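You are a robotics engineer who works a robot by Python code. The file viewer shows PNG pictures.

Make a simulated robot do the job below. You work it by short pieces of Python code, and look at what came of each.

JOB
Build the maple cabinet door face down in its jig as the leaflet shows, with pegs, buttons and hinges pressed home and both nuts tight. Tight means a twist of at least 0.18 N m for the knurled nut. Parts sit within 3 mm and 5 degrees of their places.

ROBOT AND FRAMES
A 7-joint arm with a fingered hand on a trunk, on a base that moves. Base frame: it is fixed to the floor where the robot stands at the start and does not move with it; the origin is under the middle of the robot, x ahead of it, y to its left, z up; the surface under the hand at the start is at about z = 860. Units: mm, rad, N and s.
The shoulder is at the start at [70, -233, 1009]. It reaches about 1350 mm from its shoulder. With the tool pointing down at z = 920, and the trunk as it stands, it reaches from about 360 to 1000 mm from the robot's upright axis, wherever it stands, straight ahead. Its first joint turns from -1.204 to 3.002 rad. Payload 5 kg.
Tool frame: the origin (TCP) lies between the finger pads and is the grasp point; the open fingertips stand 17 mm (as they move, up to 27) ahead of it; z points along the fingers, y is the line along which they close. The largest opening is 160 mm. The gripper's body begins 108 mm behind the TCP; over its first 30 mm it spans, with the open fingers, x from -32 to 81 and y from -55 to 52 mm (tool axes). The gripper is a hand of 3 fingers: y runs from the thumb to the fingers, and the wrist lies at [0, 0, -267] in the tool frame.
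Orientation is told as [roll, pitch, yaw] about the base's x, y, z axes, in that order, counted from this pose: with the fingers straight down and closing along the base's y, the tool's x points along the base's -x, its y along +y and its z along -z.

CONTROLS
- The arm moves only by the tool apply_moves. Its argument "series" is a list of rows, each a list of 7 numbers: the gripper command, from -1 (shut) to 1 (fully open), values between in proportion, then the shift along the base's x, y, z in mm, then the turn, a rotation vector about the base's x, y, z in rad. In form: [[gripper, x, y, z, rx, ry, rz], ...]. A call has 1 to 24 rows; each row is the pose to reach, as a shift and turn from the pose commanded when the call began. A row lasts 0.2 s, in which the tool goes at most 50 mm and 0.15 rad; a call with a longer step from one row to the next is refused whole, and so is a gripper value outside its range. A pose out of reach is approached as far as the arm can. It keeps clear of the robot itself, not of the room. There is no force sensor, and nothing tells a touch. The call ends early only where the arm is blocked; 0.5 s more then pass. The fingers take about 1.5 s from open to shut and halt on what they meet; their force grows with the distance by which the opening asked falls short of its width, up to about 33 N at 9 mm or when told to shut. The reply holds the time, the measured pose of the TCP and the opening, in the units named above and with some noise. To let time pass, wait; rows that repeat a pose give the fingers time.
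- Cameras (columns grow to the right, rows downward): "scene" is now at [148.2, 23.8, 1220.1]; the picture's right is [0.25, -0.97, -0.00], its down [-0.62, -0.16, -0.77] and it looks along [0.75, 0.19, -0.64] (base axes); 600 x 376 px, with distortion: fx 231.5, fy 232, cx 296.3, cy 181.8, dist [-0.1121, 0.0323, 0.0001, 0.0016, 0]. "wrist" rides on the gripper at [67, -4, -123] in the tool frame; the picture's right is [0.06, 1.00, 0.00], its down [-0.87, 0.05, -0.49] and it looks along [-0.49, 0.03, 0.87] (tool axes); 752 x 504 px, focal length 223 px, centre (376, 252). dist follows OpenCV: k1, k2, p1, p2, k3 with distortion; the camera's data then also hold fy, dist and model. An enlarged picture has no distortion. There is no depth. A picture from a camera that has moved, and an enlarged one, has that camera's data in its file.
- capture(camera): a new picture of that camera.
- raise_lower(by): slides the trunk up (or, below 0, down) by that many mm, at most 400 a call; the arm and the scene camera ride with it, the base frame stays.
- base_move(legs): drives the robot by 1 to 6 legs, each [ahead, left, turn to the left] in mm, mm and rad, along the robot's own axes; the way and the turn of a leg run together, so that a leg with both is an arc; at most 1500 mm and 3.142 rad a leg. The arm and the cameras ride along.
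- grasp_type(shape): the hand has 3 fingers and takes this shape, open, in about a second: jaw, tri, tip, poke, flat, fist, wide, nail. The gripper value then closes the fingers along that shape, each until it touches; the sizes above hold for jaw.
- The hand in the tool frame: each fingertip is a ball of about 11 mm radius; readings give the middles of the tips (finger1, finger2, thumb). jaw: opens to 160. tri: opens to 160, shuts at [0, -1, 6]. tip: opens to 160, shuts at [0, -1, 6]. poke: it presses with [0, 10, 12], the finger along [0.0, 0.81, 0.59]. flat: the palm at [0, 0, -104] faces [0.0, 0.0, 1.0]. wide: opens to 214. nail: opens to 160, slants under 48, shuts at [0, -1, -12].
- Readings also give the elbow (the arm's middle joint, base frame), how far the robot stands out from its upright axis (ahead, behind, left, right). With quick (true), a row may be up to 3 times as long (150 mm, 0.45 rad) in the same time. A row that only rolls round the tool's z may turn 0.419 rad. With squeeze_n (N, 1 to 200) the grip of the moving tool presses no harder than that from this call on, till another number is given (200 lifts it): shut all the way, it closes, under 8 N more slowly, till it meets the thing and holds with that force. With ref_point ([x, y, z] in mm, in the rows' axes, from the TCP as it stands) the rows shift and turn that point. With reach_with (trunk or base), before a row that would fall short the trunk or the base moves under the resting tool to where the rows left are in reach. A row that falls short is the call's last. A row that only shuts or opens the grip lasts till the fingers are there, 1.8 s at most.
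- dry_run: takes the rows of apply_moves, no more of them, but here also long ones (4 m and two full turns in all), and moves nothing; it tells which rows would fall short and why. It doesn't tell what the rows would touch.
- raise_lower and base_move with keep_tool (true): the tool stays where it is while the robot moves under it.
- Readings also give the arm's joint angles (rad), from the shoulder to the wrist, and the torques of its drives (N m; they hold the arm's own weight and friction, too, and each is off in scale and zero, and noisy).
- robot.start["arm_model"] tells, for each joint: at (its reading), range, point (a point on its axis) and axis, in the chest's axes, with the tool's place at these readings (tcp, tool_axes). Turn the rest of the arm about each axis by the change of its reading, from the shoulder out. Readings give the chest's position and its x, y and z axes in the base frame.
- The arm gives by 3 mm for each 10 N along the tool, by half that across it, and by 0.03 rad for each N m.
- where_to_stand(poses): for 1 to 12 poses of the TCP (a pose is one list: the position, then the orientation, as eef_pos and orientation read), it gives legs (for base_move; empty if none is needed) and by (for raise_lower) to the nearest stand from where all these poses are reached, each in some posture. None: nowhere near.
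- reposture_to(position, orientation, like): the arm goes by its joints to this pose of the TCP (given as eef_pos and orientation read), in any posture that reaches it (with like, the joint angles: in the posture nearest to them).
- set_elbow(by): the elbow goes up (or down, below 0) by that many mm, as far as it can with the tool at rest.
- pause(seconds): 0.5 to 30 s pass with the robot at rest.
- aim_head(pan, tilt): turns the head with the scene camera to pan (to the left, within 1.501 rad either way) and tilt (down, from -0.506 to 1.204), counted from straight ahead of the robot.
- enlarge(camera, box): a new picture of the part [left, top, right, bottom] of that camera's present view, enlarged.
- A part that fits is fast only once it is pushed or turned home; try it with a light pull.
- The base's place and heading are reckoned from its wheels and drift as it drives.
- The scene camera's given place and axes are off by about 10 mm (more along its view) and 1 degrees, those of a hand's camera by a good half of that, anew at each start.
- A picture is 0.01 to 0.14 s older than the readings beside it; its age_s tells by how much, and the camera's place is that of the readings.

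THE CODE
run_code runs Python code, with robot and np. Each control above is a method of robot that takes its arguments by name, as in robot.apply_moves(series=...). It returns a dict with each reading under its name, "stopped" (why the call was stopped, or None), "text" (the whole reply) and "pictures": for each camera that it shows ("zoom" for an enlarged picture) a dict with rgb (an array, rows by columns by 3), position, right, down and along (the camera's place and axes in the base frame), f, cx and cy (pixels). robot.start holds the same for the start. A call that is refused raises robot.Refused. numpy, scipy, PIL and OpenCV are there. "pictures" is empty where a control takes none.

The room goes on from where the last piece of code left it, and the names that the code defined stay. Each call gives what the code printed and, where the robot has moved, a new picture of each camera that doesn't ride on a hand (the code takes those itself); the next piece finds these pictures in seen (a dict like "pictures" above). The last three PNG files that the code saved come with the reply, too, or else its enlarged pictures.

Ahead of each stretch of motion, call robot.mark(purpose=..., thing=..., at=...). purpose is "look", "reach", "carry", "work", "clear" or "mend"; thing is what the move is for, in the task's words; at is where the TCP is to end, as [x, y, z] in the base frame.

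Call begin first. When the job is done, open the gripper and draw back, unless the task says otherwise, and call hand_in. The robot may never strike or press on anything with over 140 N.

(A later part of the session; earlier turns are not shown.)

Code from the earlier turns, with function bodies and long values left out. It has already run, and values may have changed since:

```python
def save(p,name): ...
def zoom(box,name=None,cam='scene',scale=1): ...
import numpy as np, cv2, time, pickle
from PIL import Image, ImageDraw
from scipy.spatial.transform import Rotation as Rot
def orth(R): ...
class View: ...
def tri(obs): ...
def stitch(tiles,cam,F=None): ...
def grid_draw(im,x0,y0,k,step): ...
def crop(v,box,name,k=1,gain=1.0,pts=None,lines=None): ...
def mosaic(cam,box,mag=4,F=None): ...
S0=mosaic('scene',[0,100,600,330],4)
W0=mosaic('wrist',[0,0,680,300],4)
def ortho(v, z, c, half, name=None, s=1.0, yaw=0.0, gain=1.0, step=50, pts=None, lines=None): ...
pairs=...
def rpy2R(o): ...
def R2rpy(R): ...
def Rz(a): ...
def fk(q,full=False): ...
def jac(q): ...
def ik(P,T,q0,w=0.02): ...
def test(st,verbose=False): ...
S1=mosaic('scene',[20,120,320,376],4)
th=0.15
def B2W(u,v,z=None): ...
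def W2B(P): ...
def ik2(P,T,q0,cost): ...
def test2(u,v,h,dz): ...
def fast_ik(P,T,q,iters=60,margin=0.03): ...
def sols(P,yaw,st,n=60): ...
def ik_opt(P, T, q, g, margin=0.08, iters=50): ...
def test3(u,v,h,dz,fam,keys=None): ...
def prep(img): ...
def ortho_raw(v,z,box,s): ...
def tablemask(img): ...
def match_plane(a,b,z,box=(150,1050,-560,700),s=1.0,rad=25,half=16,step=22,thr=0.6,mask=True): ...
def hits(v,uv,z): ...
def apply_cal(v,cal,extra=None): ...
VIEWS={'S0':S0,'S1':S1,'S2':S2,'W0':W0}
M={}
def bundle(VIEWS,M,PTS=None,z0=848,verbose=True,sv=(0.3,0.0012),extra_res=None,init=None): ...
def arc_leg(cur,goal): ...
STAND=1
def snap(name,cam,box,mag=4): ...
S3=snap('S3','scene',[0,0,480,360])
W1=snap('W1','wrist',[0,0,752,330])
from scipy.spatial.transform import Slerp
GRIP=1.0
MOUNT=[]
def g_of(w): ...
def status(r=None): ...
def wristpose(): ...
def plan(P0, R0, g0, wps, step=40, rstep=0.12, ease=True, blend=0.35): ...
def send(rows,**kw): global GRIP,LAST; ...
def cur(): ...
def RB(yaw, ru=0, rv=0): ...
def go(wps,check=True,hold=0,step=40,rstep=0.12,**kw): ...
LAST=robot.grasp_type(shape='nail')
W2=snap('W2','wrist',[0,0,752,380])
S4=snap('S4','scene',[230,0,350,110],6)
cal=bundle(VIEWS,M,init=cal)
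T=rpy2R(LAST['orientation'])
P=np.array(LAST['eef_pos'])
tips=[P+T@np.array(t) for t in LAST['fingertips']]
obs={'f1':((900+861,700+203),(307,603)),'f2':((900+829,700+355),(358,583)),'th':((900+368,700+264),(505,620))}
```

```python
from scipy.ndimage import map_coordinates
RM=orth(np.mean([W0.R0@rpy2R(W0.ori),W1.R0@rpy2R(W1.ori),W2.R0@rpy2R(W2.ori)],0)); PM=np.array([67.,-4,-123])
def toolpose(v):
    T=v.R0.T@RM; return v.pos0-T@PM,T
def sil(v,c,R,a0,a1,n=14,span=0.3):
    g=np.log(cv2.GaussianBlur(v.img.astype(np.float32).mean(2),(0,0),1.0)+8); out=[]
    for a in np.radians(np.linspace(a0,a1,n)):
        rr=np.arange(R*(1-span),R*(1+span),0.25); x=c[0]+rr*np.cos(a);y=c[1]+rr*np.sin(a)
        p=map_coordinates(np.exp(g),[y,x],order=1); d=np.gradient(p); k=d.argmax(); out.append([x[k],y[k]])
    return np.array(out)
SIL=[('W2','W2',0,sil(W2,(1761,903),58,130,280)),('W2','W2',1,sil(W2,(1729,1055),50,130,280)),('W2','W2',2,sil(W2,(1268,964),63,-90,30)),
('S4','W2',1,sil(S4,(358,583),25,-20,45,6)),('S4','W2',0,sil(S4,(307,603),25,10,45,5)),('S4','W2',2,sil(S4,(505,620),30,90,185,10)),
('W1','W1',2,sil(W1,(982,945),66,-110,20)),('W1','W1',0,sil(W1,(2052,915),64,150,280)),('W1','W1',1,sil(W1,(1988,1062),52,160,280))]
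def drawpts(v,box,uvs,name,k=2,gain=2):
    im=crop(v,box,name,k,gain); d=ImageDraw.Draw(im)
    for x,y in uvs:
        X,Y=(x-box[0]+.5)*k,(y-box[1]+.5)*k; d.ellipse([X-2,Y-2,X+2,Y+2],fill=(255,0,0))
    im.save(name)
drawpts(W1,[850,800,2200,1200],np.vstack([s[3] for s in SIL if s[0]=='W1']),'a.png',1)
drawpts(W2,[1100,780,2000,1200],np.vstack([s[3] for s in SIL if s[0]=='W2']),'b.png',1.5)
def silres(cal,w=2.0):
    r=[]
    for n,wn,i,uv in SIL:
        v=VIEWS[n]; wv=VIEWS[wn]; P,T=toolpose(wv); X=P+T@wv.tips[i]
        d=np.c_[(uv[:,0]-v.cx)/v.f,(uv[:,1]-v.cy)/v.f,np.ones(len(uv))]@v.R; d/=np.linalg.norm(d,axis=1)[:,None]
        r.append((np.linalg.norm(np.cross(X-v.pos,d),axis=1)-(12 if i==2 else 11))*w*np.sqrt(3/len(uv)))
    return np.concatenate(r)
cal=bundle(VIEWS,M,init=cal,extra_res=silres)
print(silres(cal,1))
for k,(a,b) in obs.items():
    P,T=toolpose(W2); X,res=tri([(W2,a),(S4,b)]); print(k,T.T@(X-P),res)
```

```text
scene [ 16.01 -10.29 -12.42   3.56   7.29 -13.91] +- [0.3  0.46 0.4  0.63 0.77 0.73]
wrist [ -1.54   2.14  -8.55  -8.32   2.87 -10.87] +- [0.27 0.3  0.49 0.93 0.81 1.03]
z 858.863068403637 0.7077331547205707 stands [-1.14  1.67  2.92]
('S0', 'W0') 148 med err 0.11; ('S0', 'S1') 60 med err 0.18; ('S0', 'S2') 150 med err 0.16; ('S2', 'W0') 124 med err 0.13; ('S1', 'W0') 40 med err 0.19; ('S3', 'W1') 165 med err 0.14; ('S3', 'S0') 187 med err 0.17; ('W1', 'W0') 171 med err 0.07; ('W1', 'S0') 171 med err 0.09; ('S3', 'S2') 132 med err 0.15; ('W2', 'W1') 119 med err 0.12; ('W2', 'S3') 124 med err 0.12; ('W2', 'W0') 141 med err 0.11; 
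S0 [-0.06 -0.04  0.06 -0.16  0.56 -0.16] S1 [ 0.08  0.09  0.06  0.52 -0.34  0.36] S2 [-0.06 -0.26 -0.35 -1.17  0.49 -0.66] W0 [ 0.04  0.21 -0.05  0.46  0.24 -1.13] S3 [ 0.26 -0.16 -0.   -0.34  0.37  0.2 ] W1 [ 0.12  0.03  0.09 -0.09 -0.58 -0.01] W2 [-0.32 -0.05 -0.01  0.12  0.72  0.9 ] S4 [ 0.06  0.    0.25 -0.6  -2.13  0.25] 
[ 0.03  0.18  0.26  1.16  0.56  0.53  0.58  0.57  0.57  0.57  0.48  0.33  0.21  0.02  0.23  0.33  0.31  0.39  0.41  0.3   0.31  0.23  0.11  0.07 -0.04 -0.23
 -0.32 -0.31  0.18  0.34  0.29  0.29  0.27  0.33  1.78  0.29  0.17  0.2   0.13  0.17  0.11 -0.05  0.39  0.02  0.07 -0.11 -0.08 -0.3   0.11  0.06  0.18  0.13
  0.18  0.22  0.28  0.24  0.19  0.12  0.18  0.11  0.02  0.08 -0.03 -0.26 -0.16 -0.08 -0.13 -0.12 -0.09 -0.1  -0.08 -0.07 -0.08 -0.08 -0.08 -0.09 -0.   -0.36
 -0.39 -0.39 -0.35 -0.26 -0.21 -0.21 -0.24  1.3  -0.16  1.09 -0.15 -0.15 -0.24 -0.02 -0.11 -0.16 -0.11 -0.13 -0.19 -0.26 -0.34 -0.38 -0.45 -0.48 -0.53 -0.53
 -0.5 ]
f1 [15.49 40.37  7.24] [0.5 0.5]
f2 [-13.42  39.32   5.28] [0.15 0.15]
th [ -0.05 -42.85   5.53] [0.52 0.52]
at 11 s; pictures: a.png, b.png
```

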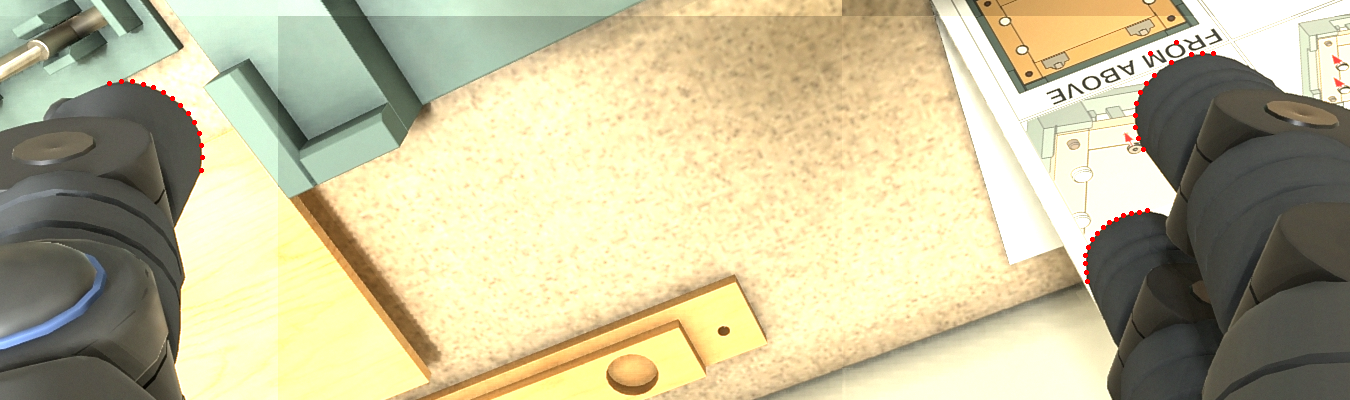

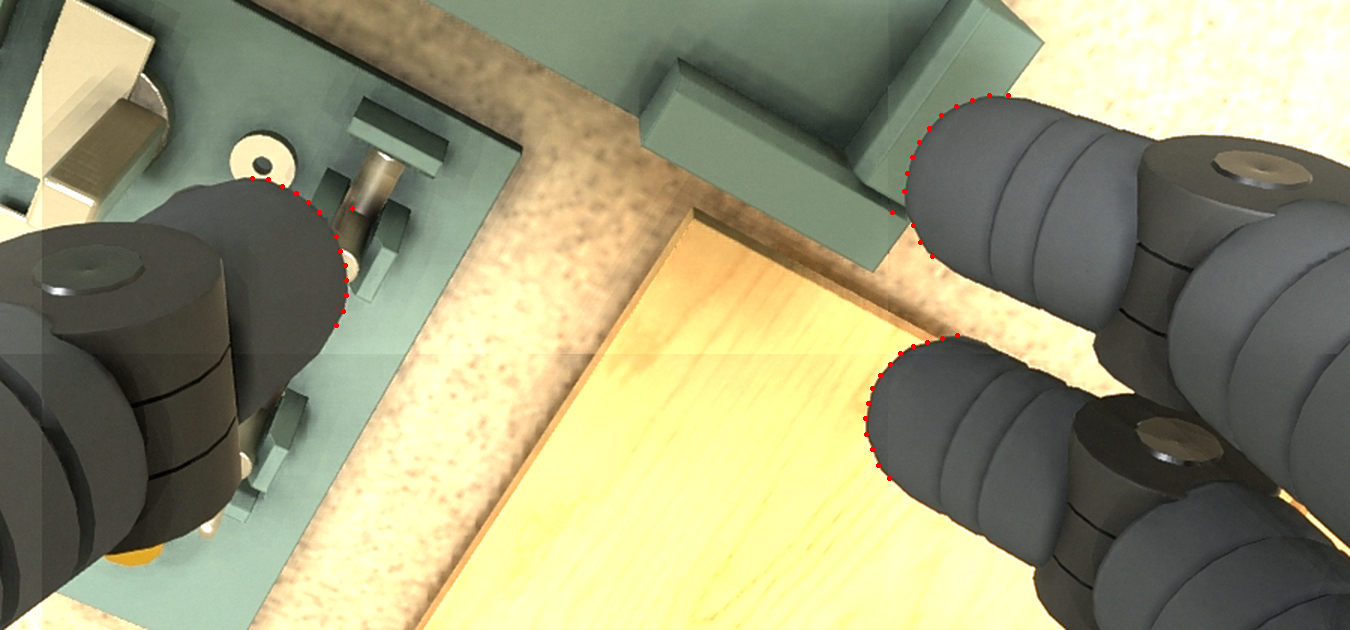

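```python
def top(vs,z,c,half,name,s=4,gain=1.3,step=10,pts=None,lines=None,circ=None,cols=None,auto=True):
    if not isinstance(vs,(list,tuple)): vs=[vs]
    ims=[]
    for v in vs:
        zz=z
        if isinstance(v,tuple): v,zz=v
        raw=ortho(v,zz,B2W(*c),half,None,s,yaw=th).astype(float)
        g=gain if not auto else min(3.0,235/max(40,np.percentile(raw.max(2),97)))
        im=Image.fromarray(np.clip(raw*g,0,255).astype(np.uint8)); d=ImageDraw.Draw(im)
        T=lambda p:((half[1]-(p[1]-c[1]))*s-0.5,(half[0]-(p[0]-c[0]))*s-0.5)
        for x in np.arange(np.ceil((c[0]-half[0])/step)*step,c[0]+half[0],step):
            Y=T((x,0))[1]; d.line([0,Y,8,Y],fill=(255,255,0)); d.text((10,Y-5),'%g'%x,fill=(255,255,0))
        for y in np.arange(np.ceil((c[1]-half[1])/step)*step,c[1]+half[1],step):
            X=T((0,y))[0]; d.line([X,0,X,8],fill=(255,255,0)); d.text((X-10,10),'%g'%y,fill=(255,255,0))
        for p in (pts if pts is not None else []):
            X,Y=T(p); d.line([X-6,Y,X+6,Y],fill=(255,0,0)); d.line([X,Y-6,X,Y+6],fill=(255,0,0))
        for L in (lines or []): d.line([T(p) for p in L],fill=(255,0,255))
        for (u,w,rr) in (circ or []):
            X,Y=T((u,w)); d.ellipse([X-rr*s,Y-rr*s,X+rr*s,Y+rr*s],outline=(255,0,255))
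        ims.append(im)
    cols=cols or len(ims); rows=-(-len(ims)//cols); w,h=ims[0].size
    out=Image.new('RGB',(w*cols,h*rows))
    for i,im in enumerate(ims): out.paste(im,((i%cols)*w,(i//cols)*h))
    out.save(name)
for k,(a,b) in pairs.items():
    P,res=tri([(S0,np.array(a)*2+.5),(W0,np.array(b)*2+.5)]); print(k,W2B(P),res)
top([W1,S0,W0,S1],865,(515,-330),(45,85),'a.png',4,cols=2)
top([W1,S0,W2,S1],867,(350,-50),(45,85),'b.png',4,cols=2)
top([W1,S0,W2,S1],897,(350,-50),(45,85),'c.png',4,cols=2)
```

```text
rA_far [613.41 267.96 879.66] [1.37 1.37]
rA_mid [540.93 286.04 878.87] [0.21 0.21]
rB_far [602.73 358.93 880.17] [2.38 2.38]
rB_mid [530.84 380.55 878.78] [1.28 1.28]
rH_far [669.66 531.2  872.87] [6.03 6.03]
rH_h [484.14 542.36 878.22] [0.31 0.31]
hinge_l [862.68 -50.11 867.62] [0.08 0.08]
washer [ 486.17 -289.09  870.88] [0.22 0.22]
stud1 [ 519.32 -291.25  937.27] [0.24 0.24]
stud2 [ 518.76 -368.39  936.  ] [0.8 0.8]
panel_nr [ 598.79 -517.33  898.04] [0.09 0.09]
panel_fr [ 794.03 -519.12  898.74] [0.77 0.77]
corner [ 935.8  -605.6   856.74] [2.89 2.89]
at 11 s; pictures: a.png, b.png, c.png
```

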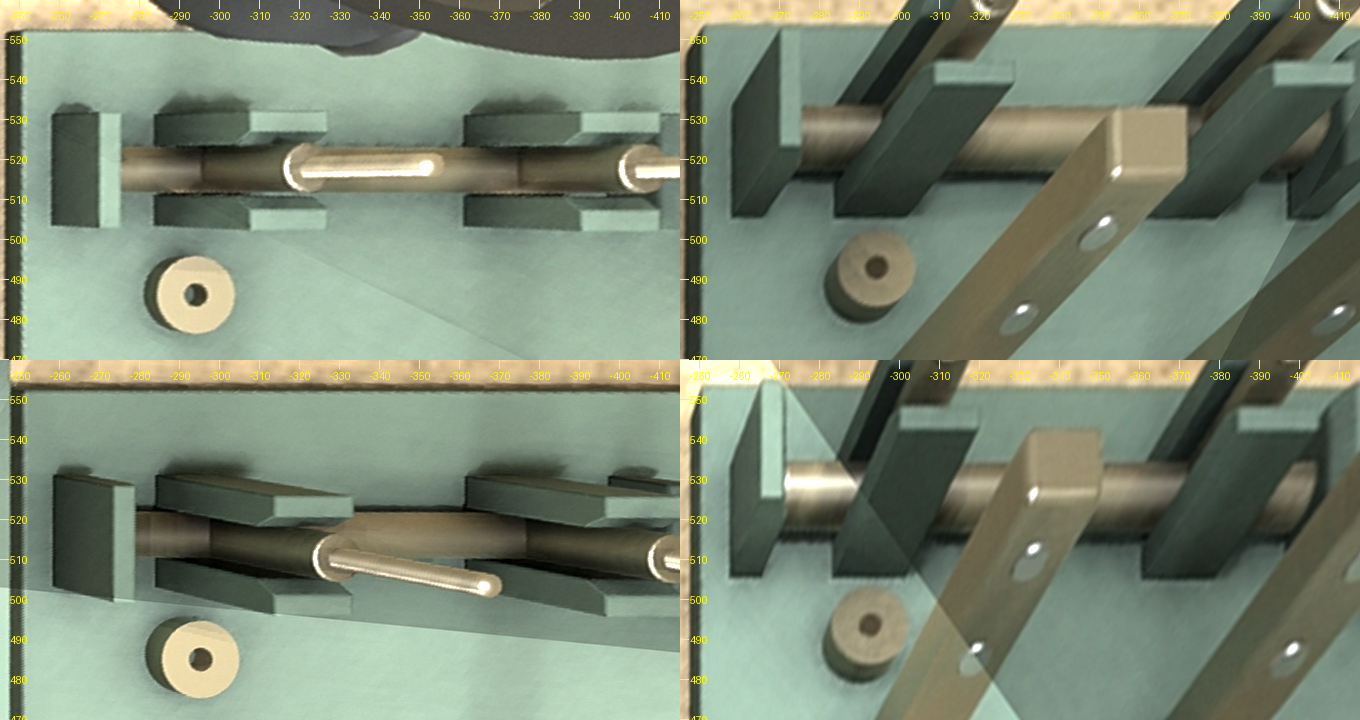

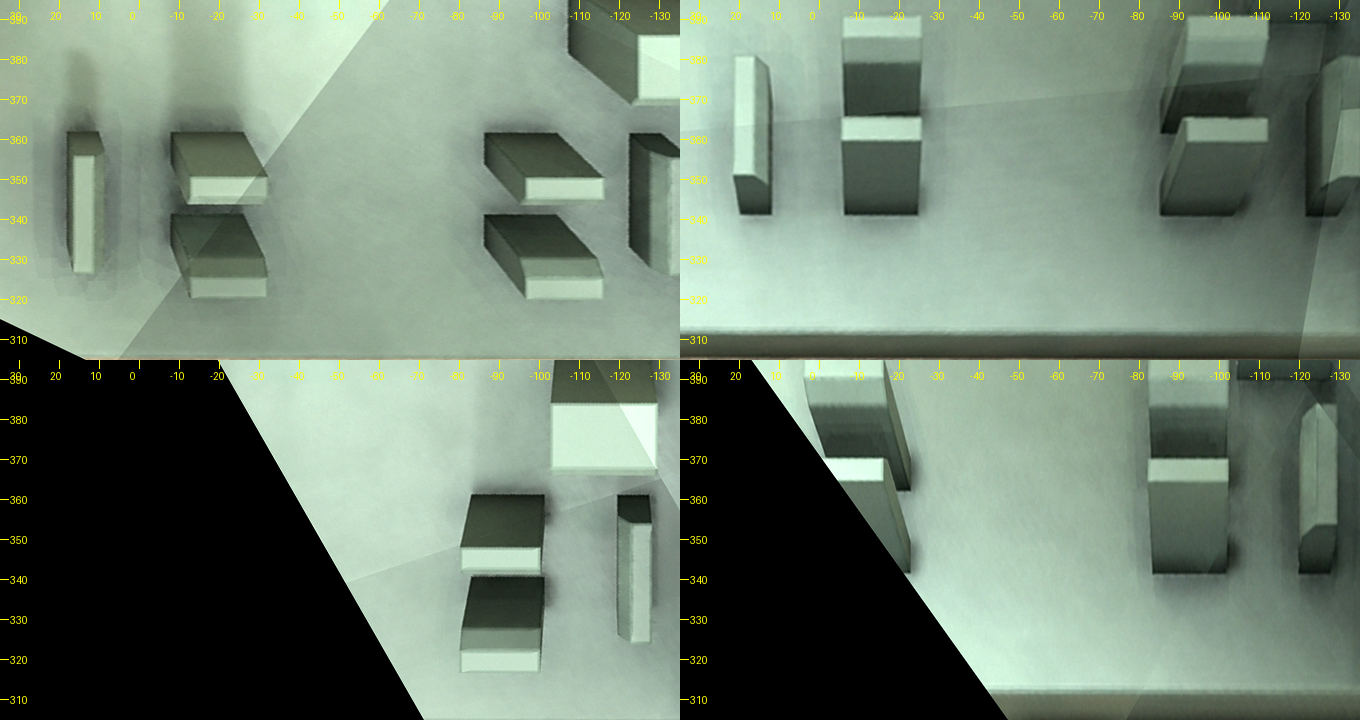

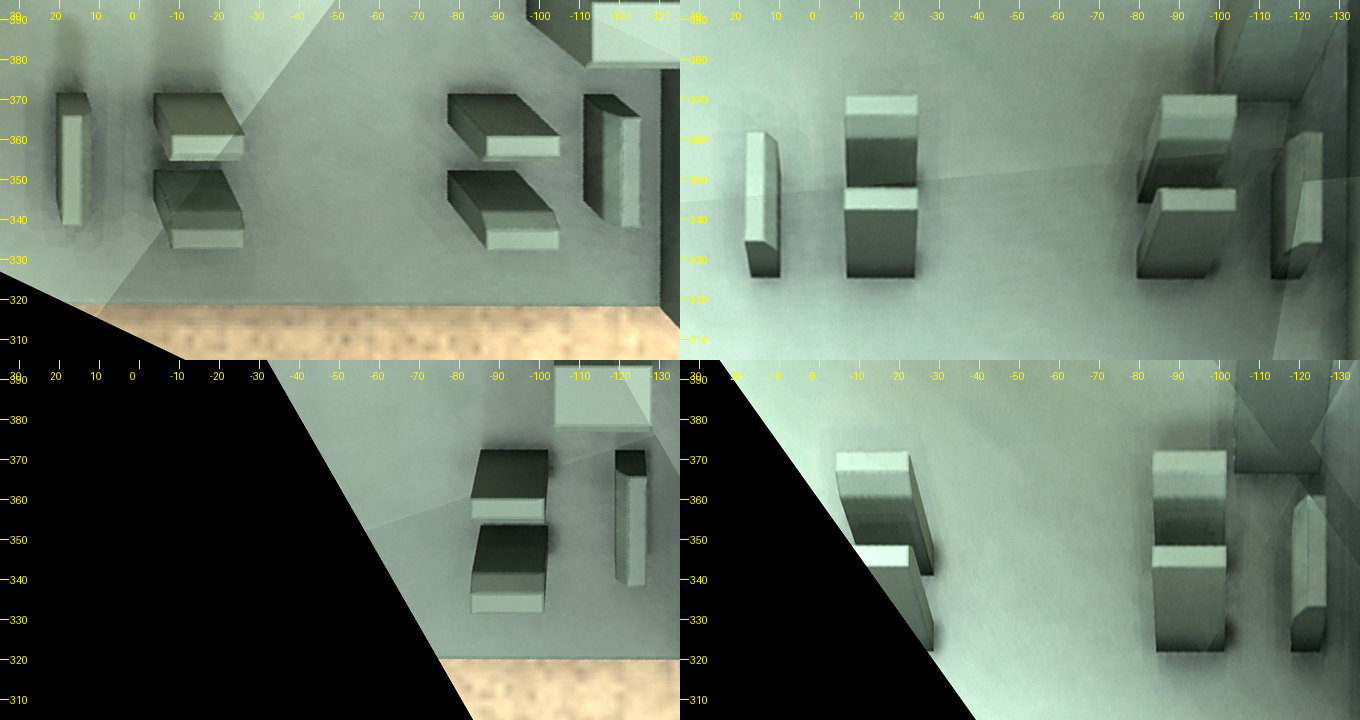

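```python
def mytool():
    v=wristpose(); P,T=toolpose(v); return P,T
def st2():
    P,T=mytool(); o=R2rpy(T); print('   cam-based TCP B',W2B(P),'rpy',o[:2].round(4).tolist(),'yaw-th %.4f'%(o[2]-th)); return P,T
def cur():
    return mytool()
go([(B2W(520,-320,1010),RB(-np.pi/2),g_of(30)),(B2W(518,-330,965),RB(-np.pi/2),g_of(26),25)])
st2()
W3=snap('W3','wrist',[150,60,600,380])
S5=snap('S5','scene',[300,80,400,190],6)
P,T=toolpose(W3); tips=[P+T@np.array(t) for t in LAST['fingertips']]
crop(W3,[0,0,W3.img.shape[1],W3.img.shape[0]],'a.png',0.7,gain=1.5,pts=tips)
crop(S5,[0,0,S5.img.shape[1],S5.img.shape[0]],'b.png',1.3,gain=1.8,pts=tips)
```

```text
t 13.1 B [ 519.23 -326.56  967.1 ] rpy [0.002, -0.002] yaw-th -1.569 w 25.7 q [ 2.4   0.39 -2.18  1.7  -1.24  0.71  2.27] elbowB [  90. -440. 1387.] stop None
   tips [[15.3, 19.6, -14.0], [-15.0, 20.2, -13.6], [0.8, -21.8, -15.3]] tq [57.56, -3.01, 20.32, -11.93, 0.26, -0.27, -0.04] chest z 1008.0
   cam-based TCP B [ 517.99 -327.79  966.13] rpy [0.0011, -0.0018] yaw-th -1.5674
at 13 s; pictures: scene, a.png, b.png
```

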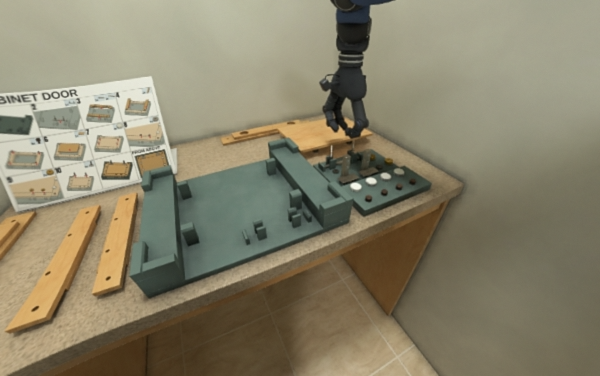

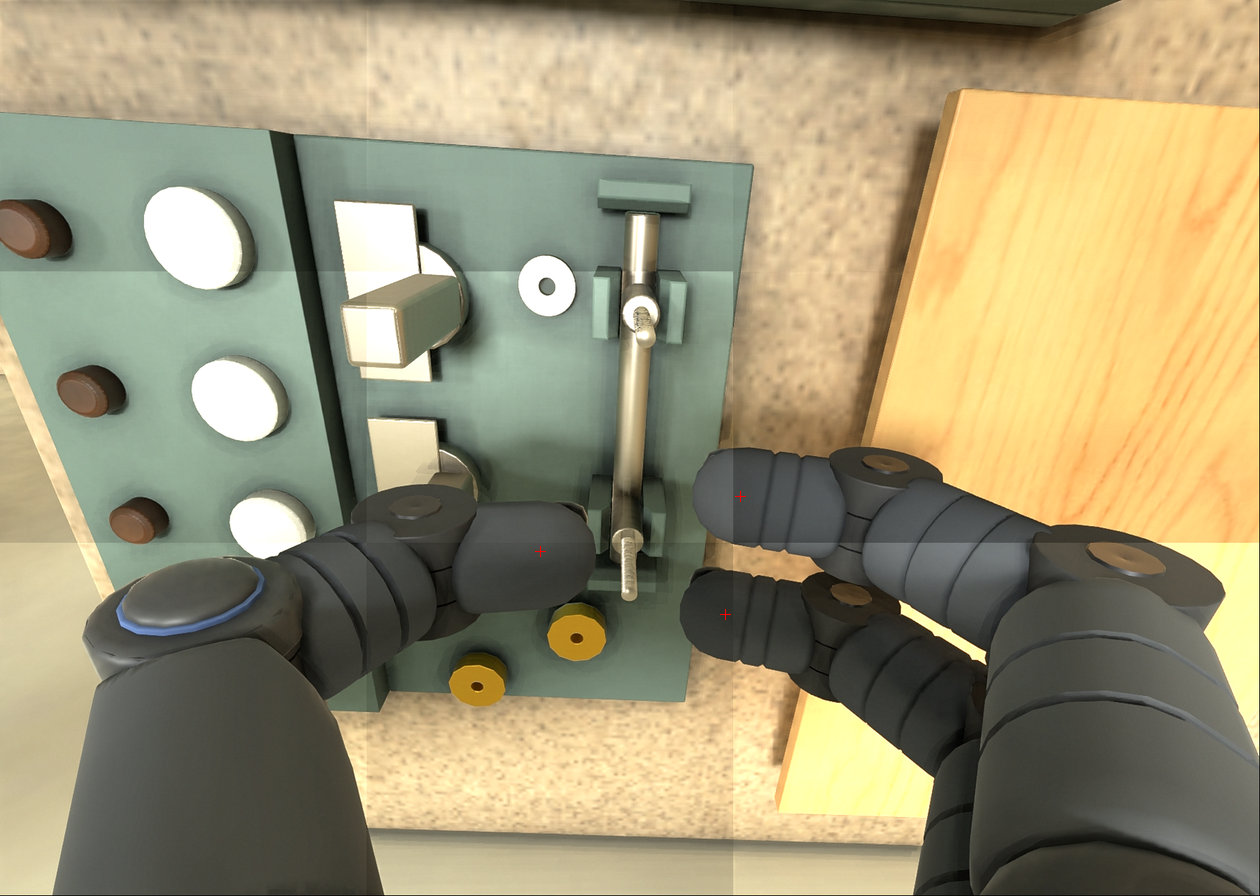

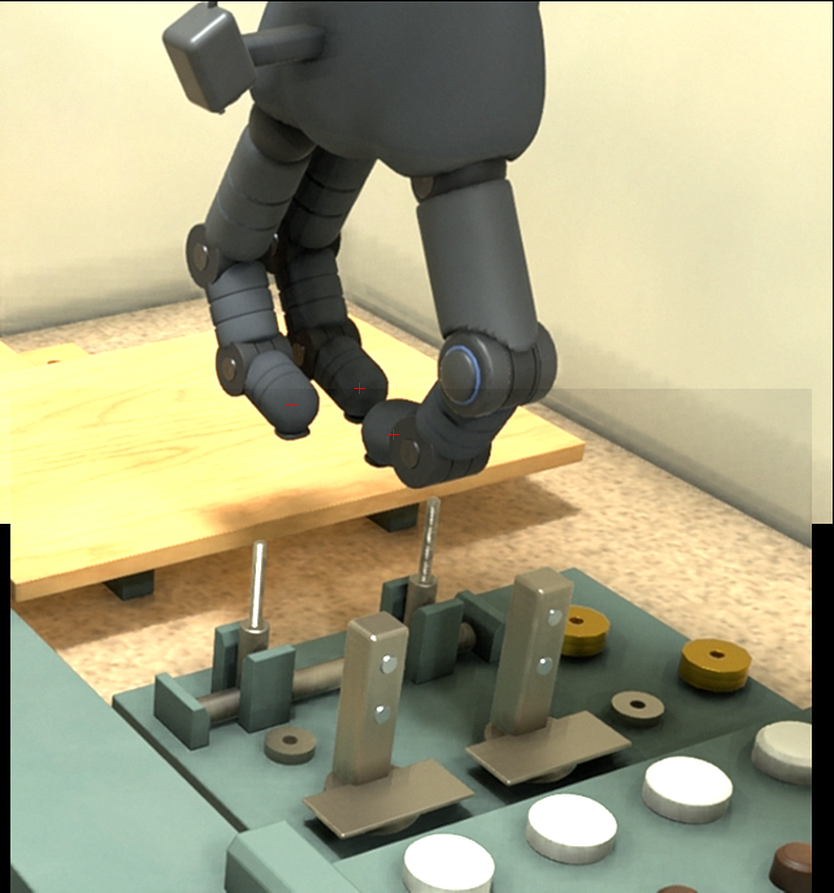

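```python
for a,b in [('W3','W1'),('W3','S0'),('W3','W0')]:
    M[a,b]=match_plane(VIEWS[a],VIEWS[b],cal['z'],rad=6,thr=0.5,step=10,half=12); print(a,b,len(M[a,b]))
M['S5','S3']=match_plane(S5,S3,cal['z'],rad=6,thr=0.5,step=10,half=12)
cal=bundle(VIEWS,M,init=cal,extra_res=silres)
P,T=toolpose(W3)
for k,(a,b) in {'th_d':((418,508),(412,453)),'th_m':((185,592),(458,372)),'f_d':((886,464),(229,370)),'f_m':((1128,557),(201,255)),'nail_th':((580,510),(368,459))}.items():
    X,res=tri([(W3,np.array(a)/0.7),(S5,np.array(b)/1.3)]); print(k,T.T@(X-P),res)
for k,(a,b) in {'hingeTop':((372,335),(377,625)),'plateFL':((414,205),(305,802)),'plateNL':((335,201),(341,836)),'plateFR':((431,381),(434,760)),'stud1':((645,336),(261,544)),'stud2':((629,592),(434,500)),'washer':((547,286),(290,741)),'nut1':((577,637),(579,621)),'nut2':((477,686),(716,655)),'btn1':((194,238),(449,865))}.items():
    X,res=tri([(W3,np.array(a)/0.7),(S5,np.array(b)/1.3)]); print(k,W2B(X),res)
top([(W3,873)],873,(490,-330),(70,85),'a.png',6)
```

```text
W3 W1 163
W3 S0 145
W3 W0 59
scene [ 15.86 -10.44 -12.51   3.74   7.39 -14.11] +- [0.29 0.43 0.38 0.57 0.72 0.68]
wrist [ -1.32   2.35  -8.69  -8.87   2.86 -11.94] +- [0.25 0.28 0.48 0.79 0.76 0.94]
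z 859.1719730690576 0.6446861329200224 stands [-1.15  1.65  2.45]
('S0', 'W0') 148 med err 0.11; ('S0', 'S1') 60 med err 0.20; ('S0', 'S2') 150 med err 0.15; ('S2', 'W0') 124 med err 0.12; ('S1', 'W0') 40 med err 0.20; ('S3', 'W1') 165 med err 0.11; ('S3', 'S0') 187 med err 0.17; ('W1', 'W0') 171 med err 0.06; ('W1', 'S0') 171 med err 0.09; ('S3', 'S2') 132 med err 0.14; ('W2', 'W1') 119 med err 0.12; ('W2', 'S3') 124 med err 0.13; ('W2', 'W0') 141 med err 0.11; ('W3', 'W1') 163 med err 0.08; ('W3', 'S0') 145 med err 0.12; ('W3', 'W0') 59 med err 0.10; ('S5', 'S3') 115 med err 0.11; 
S0 [-0.1  -0.02 -0.01  0.1   0.44 -0.12] S1 [ 0.05  0.12  0.04  0.65 -0.06  0.56] S2 [ 0.01 -0.23 -0.33 -0.68  0.36 -0.62] W0 [ 0.04  0.14 -0.09  0.25  0.44 -0.73] S3 [ 0.21 -0.11  0.05 -0.18  0.44 -0.06] W1 [ 0.06 -0.05  0.04 -0.34 -0.28  0.12] W2 [-0.62  0.04 -0.02 -0.08  1.61  1.16] S4 [ 0.05 -0.02  0.24 -0.63 -2.02  0.03] W3 [ 0.41 -0.22  0.1  -0.49 -1.49 -0.81] S5 [ 0.08 -0.    0.03 -0.23  0.25  0.18] 
th_d [ 11.29 -44.92 -19.54] [0.3 0.3]
th_m [ 15.22 -66.8  -56.52] [0.06 0.06]
f_d [ 25.14  46.71 -18.96] [0.08 0.08]
f_m [ 26.94  67.43 -55.89] [0.26 0.26]
nail_th [  4.4  -13.58  -3.31] [0.18 0.18]
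hingeTop [ 450.48 -293.2   937.6 ] [0.16 0.16]
plateFL [ 445.35 -266.54  876.4 ] [0.44 0.44]
plateNL [ 421.78 -266.05  877.39] [0.32 0.32]
plateFR [ 445.2  -321.61  877.12] [0.38 0.38]
stud1 [ 517.92 -290.19  937.89] [0.21 0.21]
stud2 [ 517.75 -366.9   937.92] [0.37 0.37]
washer [ 486.16 -288.34  871.51] [0.01 0.01]
nut1 [ 497.97 -432.36  878.33] [0.66 0.66]
nut2 [ 452.54 -461.58  878.93] [0.09 0.09]
btn1 [ 381.66 -278.2   887.92] [0.04 0.04]
at 13 s; pictures: a.png
```

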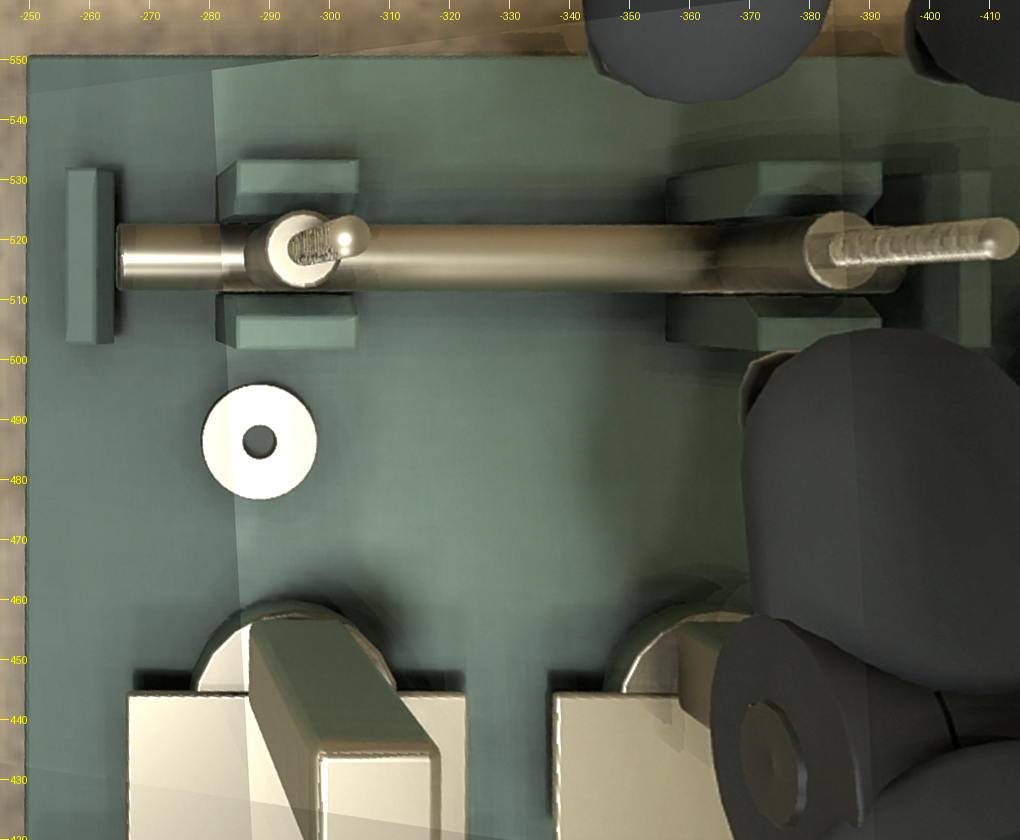

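```python
H=-np.pi/2
go([(B2W(517.2,-328.7,935),RB(H),g_of(26),25),(B2W(517.2,-328.7,885),RB(H),g_of(26),25),(B2W(517.2,-328.7,867),RB(H),g_of(26),10)])
st2()
def look(name='a.png',box=[250,130,500,330],gain=1.6,mag=3,k=1.0,store=None,pts=None):
    v=mosaic('wrist',box,mag); v.stand=STAND; v.tips=np.array(LAST['fingertips']); apply_cal(v,cal)
    if name: crop(v,[0,0,v.img.shape[1],v.img.shape[0]],name,k,gain=gain,pts=pts)
    return v
def slook(Pw,name='b.png',gain=1.6,mag=6,k=1.5,pts=None,size=None):
    p=robot.capture(camera='scene')['pictures']['scene']; v=View(p,'scene'); v.stand=STAND; apply_cal(v,cal)
    c=v.R@(np.asarray(Pw)-v.pos); uv=cv2.projectPoints(c[None],np.zeros(3),np.zeros(3),np.array([[p['f'],0,p['cx']],[0,p['fy'],p['cy']],[0,0,1]]),np.array(p['dist']))[0].ravel()
    w,h=size or (600/mag,376/mag)
    box=[max(0,uv[0]-w/2),max(0,uv[1]-h/2),min(600,uv[0]+w/2),min(376,uv[1]+h/2)]
    v=mosaic('scene',box,mag); v.stand=STAND; apply_cal(v,cal)
    if name: crop(v,[0,0,v.img.shape[1],v.img.shape[0]],name,k,gain=gain,pts=pts)
    return v
v=look(); s=slook(B2W(517,-329,890))
```

```text
t 14.9 B [ 516.25 -328.23  866.9 ] rpy [0.002, -0.002] yaw-th -1.569 w 24.4 q [ 2.29  0.42 -2.19  1.78 -1.16  0.57  2.35] elbowB [ 116. -472. 1338.] stop None
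   tips [[15.5, 22.7, -11.3], [-15.5, 22.9, -11.9], [-0.8, -25.5, -12.8]] tq [56.36, -3.74, 18.94, -9.67, 0.24, -0.18, -0.03] chest z 1008.2
   cam-based TCP B [ 516.47 -329.73  866.83] rpy [0.0036, -0.0017] yaw-th -1.5677
at 15 s; pictures: scene, a.png, b.png
```

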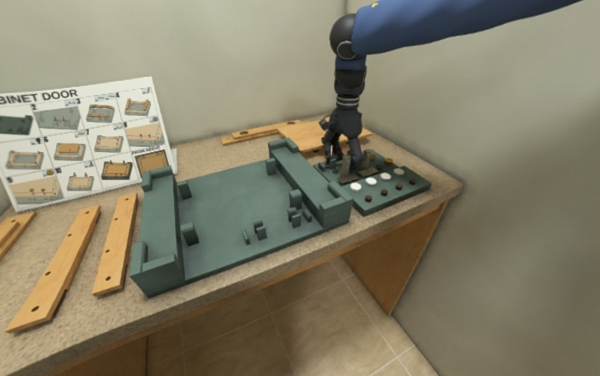

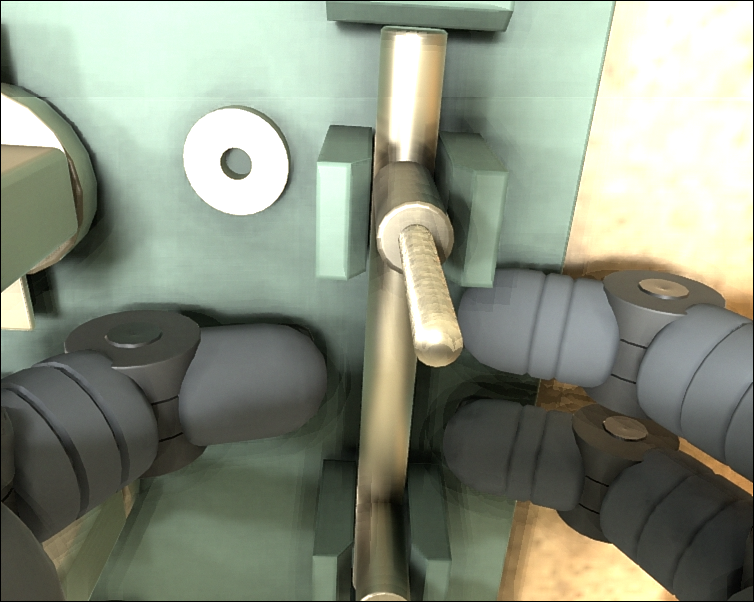

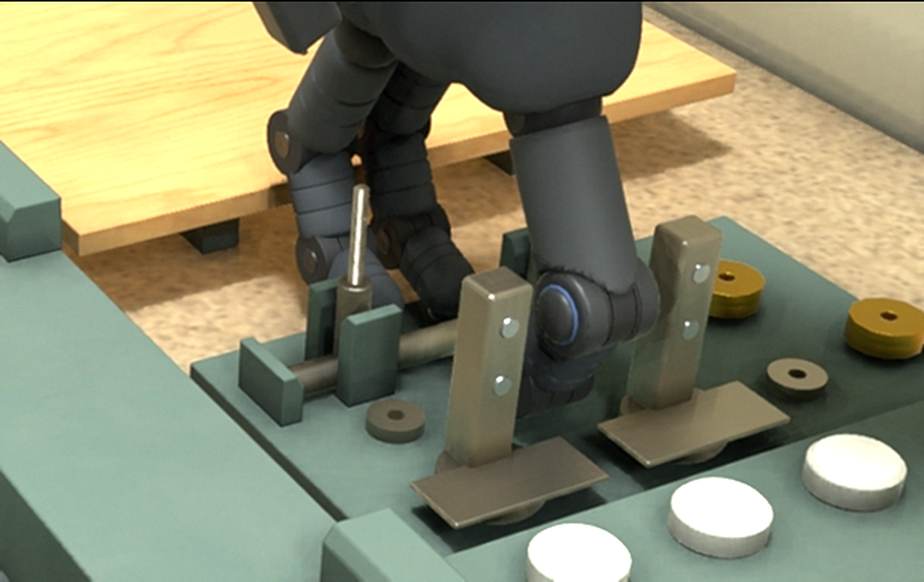

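```python
def grip(w,n=None):
    kw={} if n is None else dict(squeeze_n=n)
    send([[g_of(w),0,0,0,0,0,0]],**kw); status()
grip(0,15)
robot.mark(purpose='carry',thing='door handle',at=[*map(float,B2W(350.5,-54,877))])
P,T=cur()
go([(P+[0,0,16],T,-1,8),(P+[0,0,50],T,-1,17)])
st2()
v=look(); s=slook(B2W(517,-329,930))
```

```text
t 15.6 B [ 516.32 -328.45  866.6 ] rpy [0.002, -0.002] yaw-th -1.569 w 14.4 q [ 2.29  0.42 -2.19  1.78 -1.16  0.57  2.35] elbowB [ 116. -472. 1338.] stop None
   tips [[15.3, 16.0, -12.5], [-15.1, 15.9, -11.8], [0.1, -17.9, -14.4]] tq [56.7, -4.04, 19.56, -9.08, 0.22, -0.13, 0.02] chest z 1008.1
t 17.1 B [ 515.9  -327.17  916.2 ] rpy [0.002, 0.0] yaw-th -1.567 w 0.0 q [ 2.35  0.41 -2.17  1.75 -1.2   0.64  2.32] elbowB [ 103. -460. 1362.] stop None
   tips [[14.8, 4.9, -14.1], [-15.2, 5.4, -12.4], [0.6, -6.7, -15.6]] tq [57.81, -4.18, 20.65, -11.05, 0.18, -0.12, -0.03] chest z 1007.9
   cam-based TCP B [ 516.94 -328.61  915.79] rpy [0.0029, -0.0026] yaw-th -1.5681
at 17 s; pictures: scene, a.png, b.png
```

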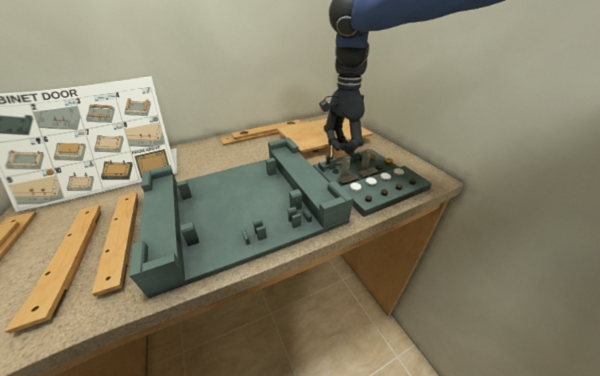

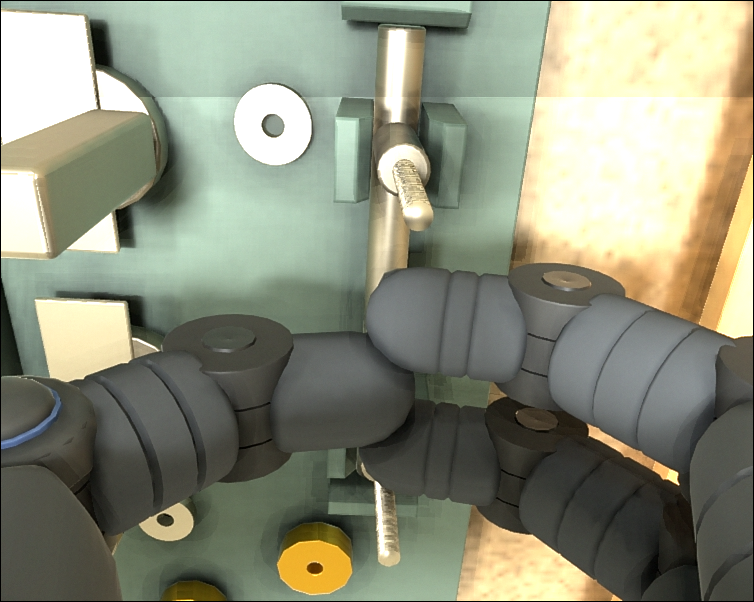

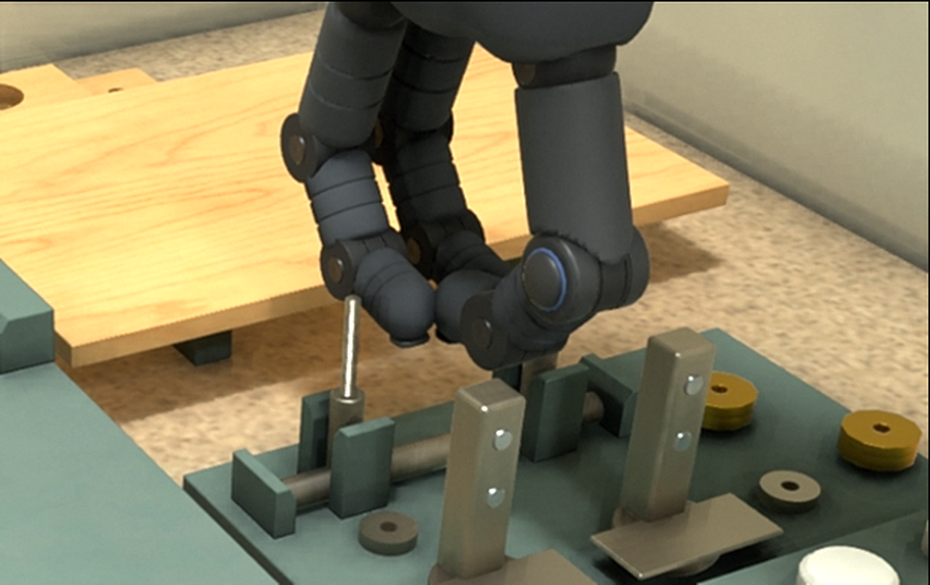

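```python
yawH=-0.143
def tcp_for(Bp,T,off): return B2W(*Bp)-T@np.array(off,float)
TH=RB(yawH); PH=tcp_for((517.8,-328.6,921),TH,(7.57,0.05,5.5)); print(W2B(PH))
robot.mark(purpose='mend',thing='door handle',at=[*map(float,PH)])
P,T=cur()
go([(P+[0,0,35],T,-1,25),(PH+[0,0,55],TH,g_of(100))],rstep=0.14)
LAST=robot.grasp_type(shape='jaw')
go([(PH+[0,0,40],TH,g_of(100),8)],hold=2)
st2()
P,T=cur()
v=look(box=[150,100,600,330],pts=[B2W(517.9,-290.2,937.9),B2W(517.75,-366.9,937.9)]+[P+T@np.array(t) for t in LAST['fingertips']])
```

```text
[ 525.29 -329.73  926.5 ]
t 20.2 B [ 525.78 -328.06  981.5 ] rpy [-0.004, 0.0] yaw-th -0.146 w 97.7 q [ 2.47  0.33 -2.28  1.68 -1.15  0.79  0.86] elbowB [  90. -409. 1413.] stop None
   tips [[14.7, 59.9, 5.6], [-15.5, 60.6, 7.7], [0.3, -62.3, 5.0]] tq [55.91, -1.53, 17.98, -12.45, 0.17, -0.16, 0.08] chest z 1007.5
t 22.4 B [ 524.67 -327.38  968.1 ] rpy [-0.003, 0.002] yaw-th -0.139 w 107.2 q [ 2.44  0.35 -2.26  1.7  -1.16  0.76  0.86] elbowB [  94. -418. 1404.] stop None
   tips [[15.3, 61.5, 5.7], [-15.8, 62.7, 7.1], [0.3, -65.3, 5.2]] tq [56.08, -1.8, 17.85, -13.01, 0.34, -0.18, -0.02] chest z 1008.0
   cam-based TCP B [ 526.6  -326.97  968.13] rpy [0.0005, 0.0025] yaw-th -0.1405
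at 23 s; pictures: scene, a.png
```

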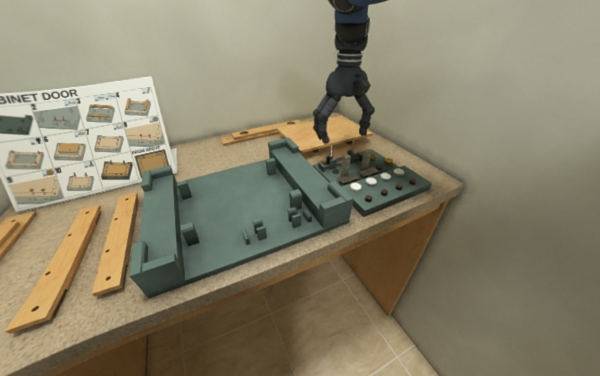

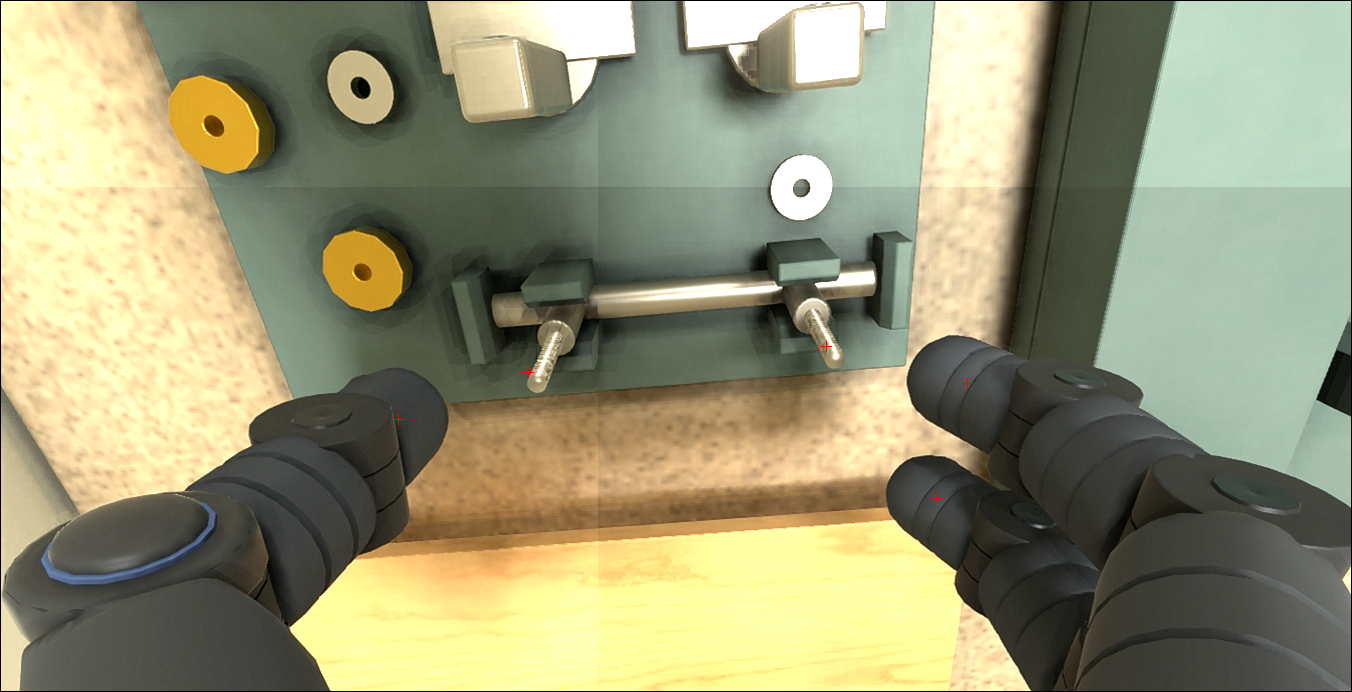

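```python
W4=snap('W4','wrist',[100,0,650,330])
for a,b in [('W4','W3'),('W4','W1'),('W4','S0')]:
    M[a,b]=m=match_plane(VIEWS[a],VIEWS[b],cal['z'],rad=6,thr=0.5,step=10,half=12)
    d=W2B(hits(VIEWS[b],m[:,2:],cal['z']))-W2B(hits(VIEWS[a],m[:,:2],cal['z'])); print(a,b,len(m),np.median(d,0),d.std(0))
top([(W4,871.5),(W4,937)],873,(500,-360),(60,120),'a.png',5,pts=[(486.2,-288.3),(517.9,-290.2),(517.75,-366.9)],cols=1)
s=slook(B2W(517,-329,930),pts=[B2W(517.9,-290.2,937.9),B2W(517.75,-366.9,937.9),B2W(486.2,-288.3,871.5)])
```

```text
W4 W3 122 [-2.08 -2.29  0.  ] [0.48 0.31 0.  ]
W4 W1 132 [-2.08 -2.33  0.  ] [0.55 0.58 0.  ]
W4 S0 112 [-2.1  -2.32  0.  ] [0.6  0.64 0.  ]
at 23 s; pictures: a.png, b.png
```

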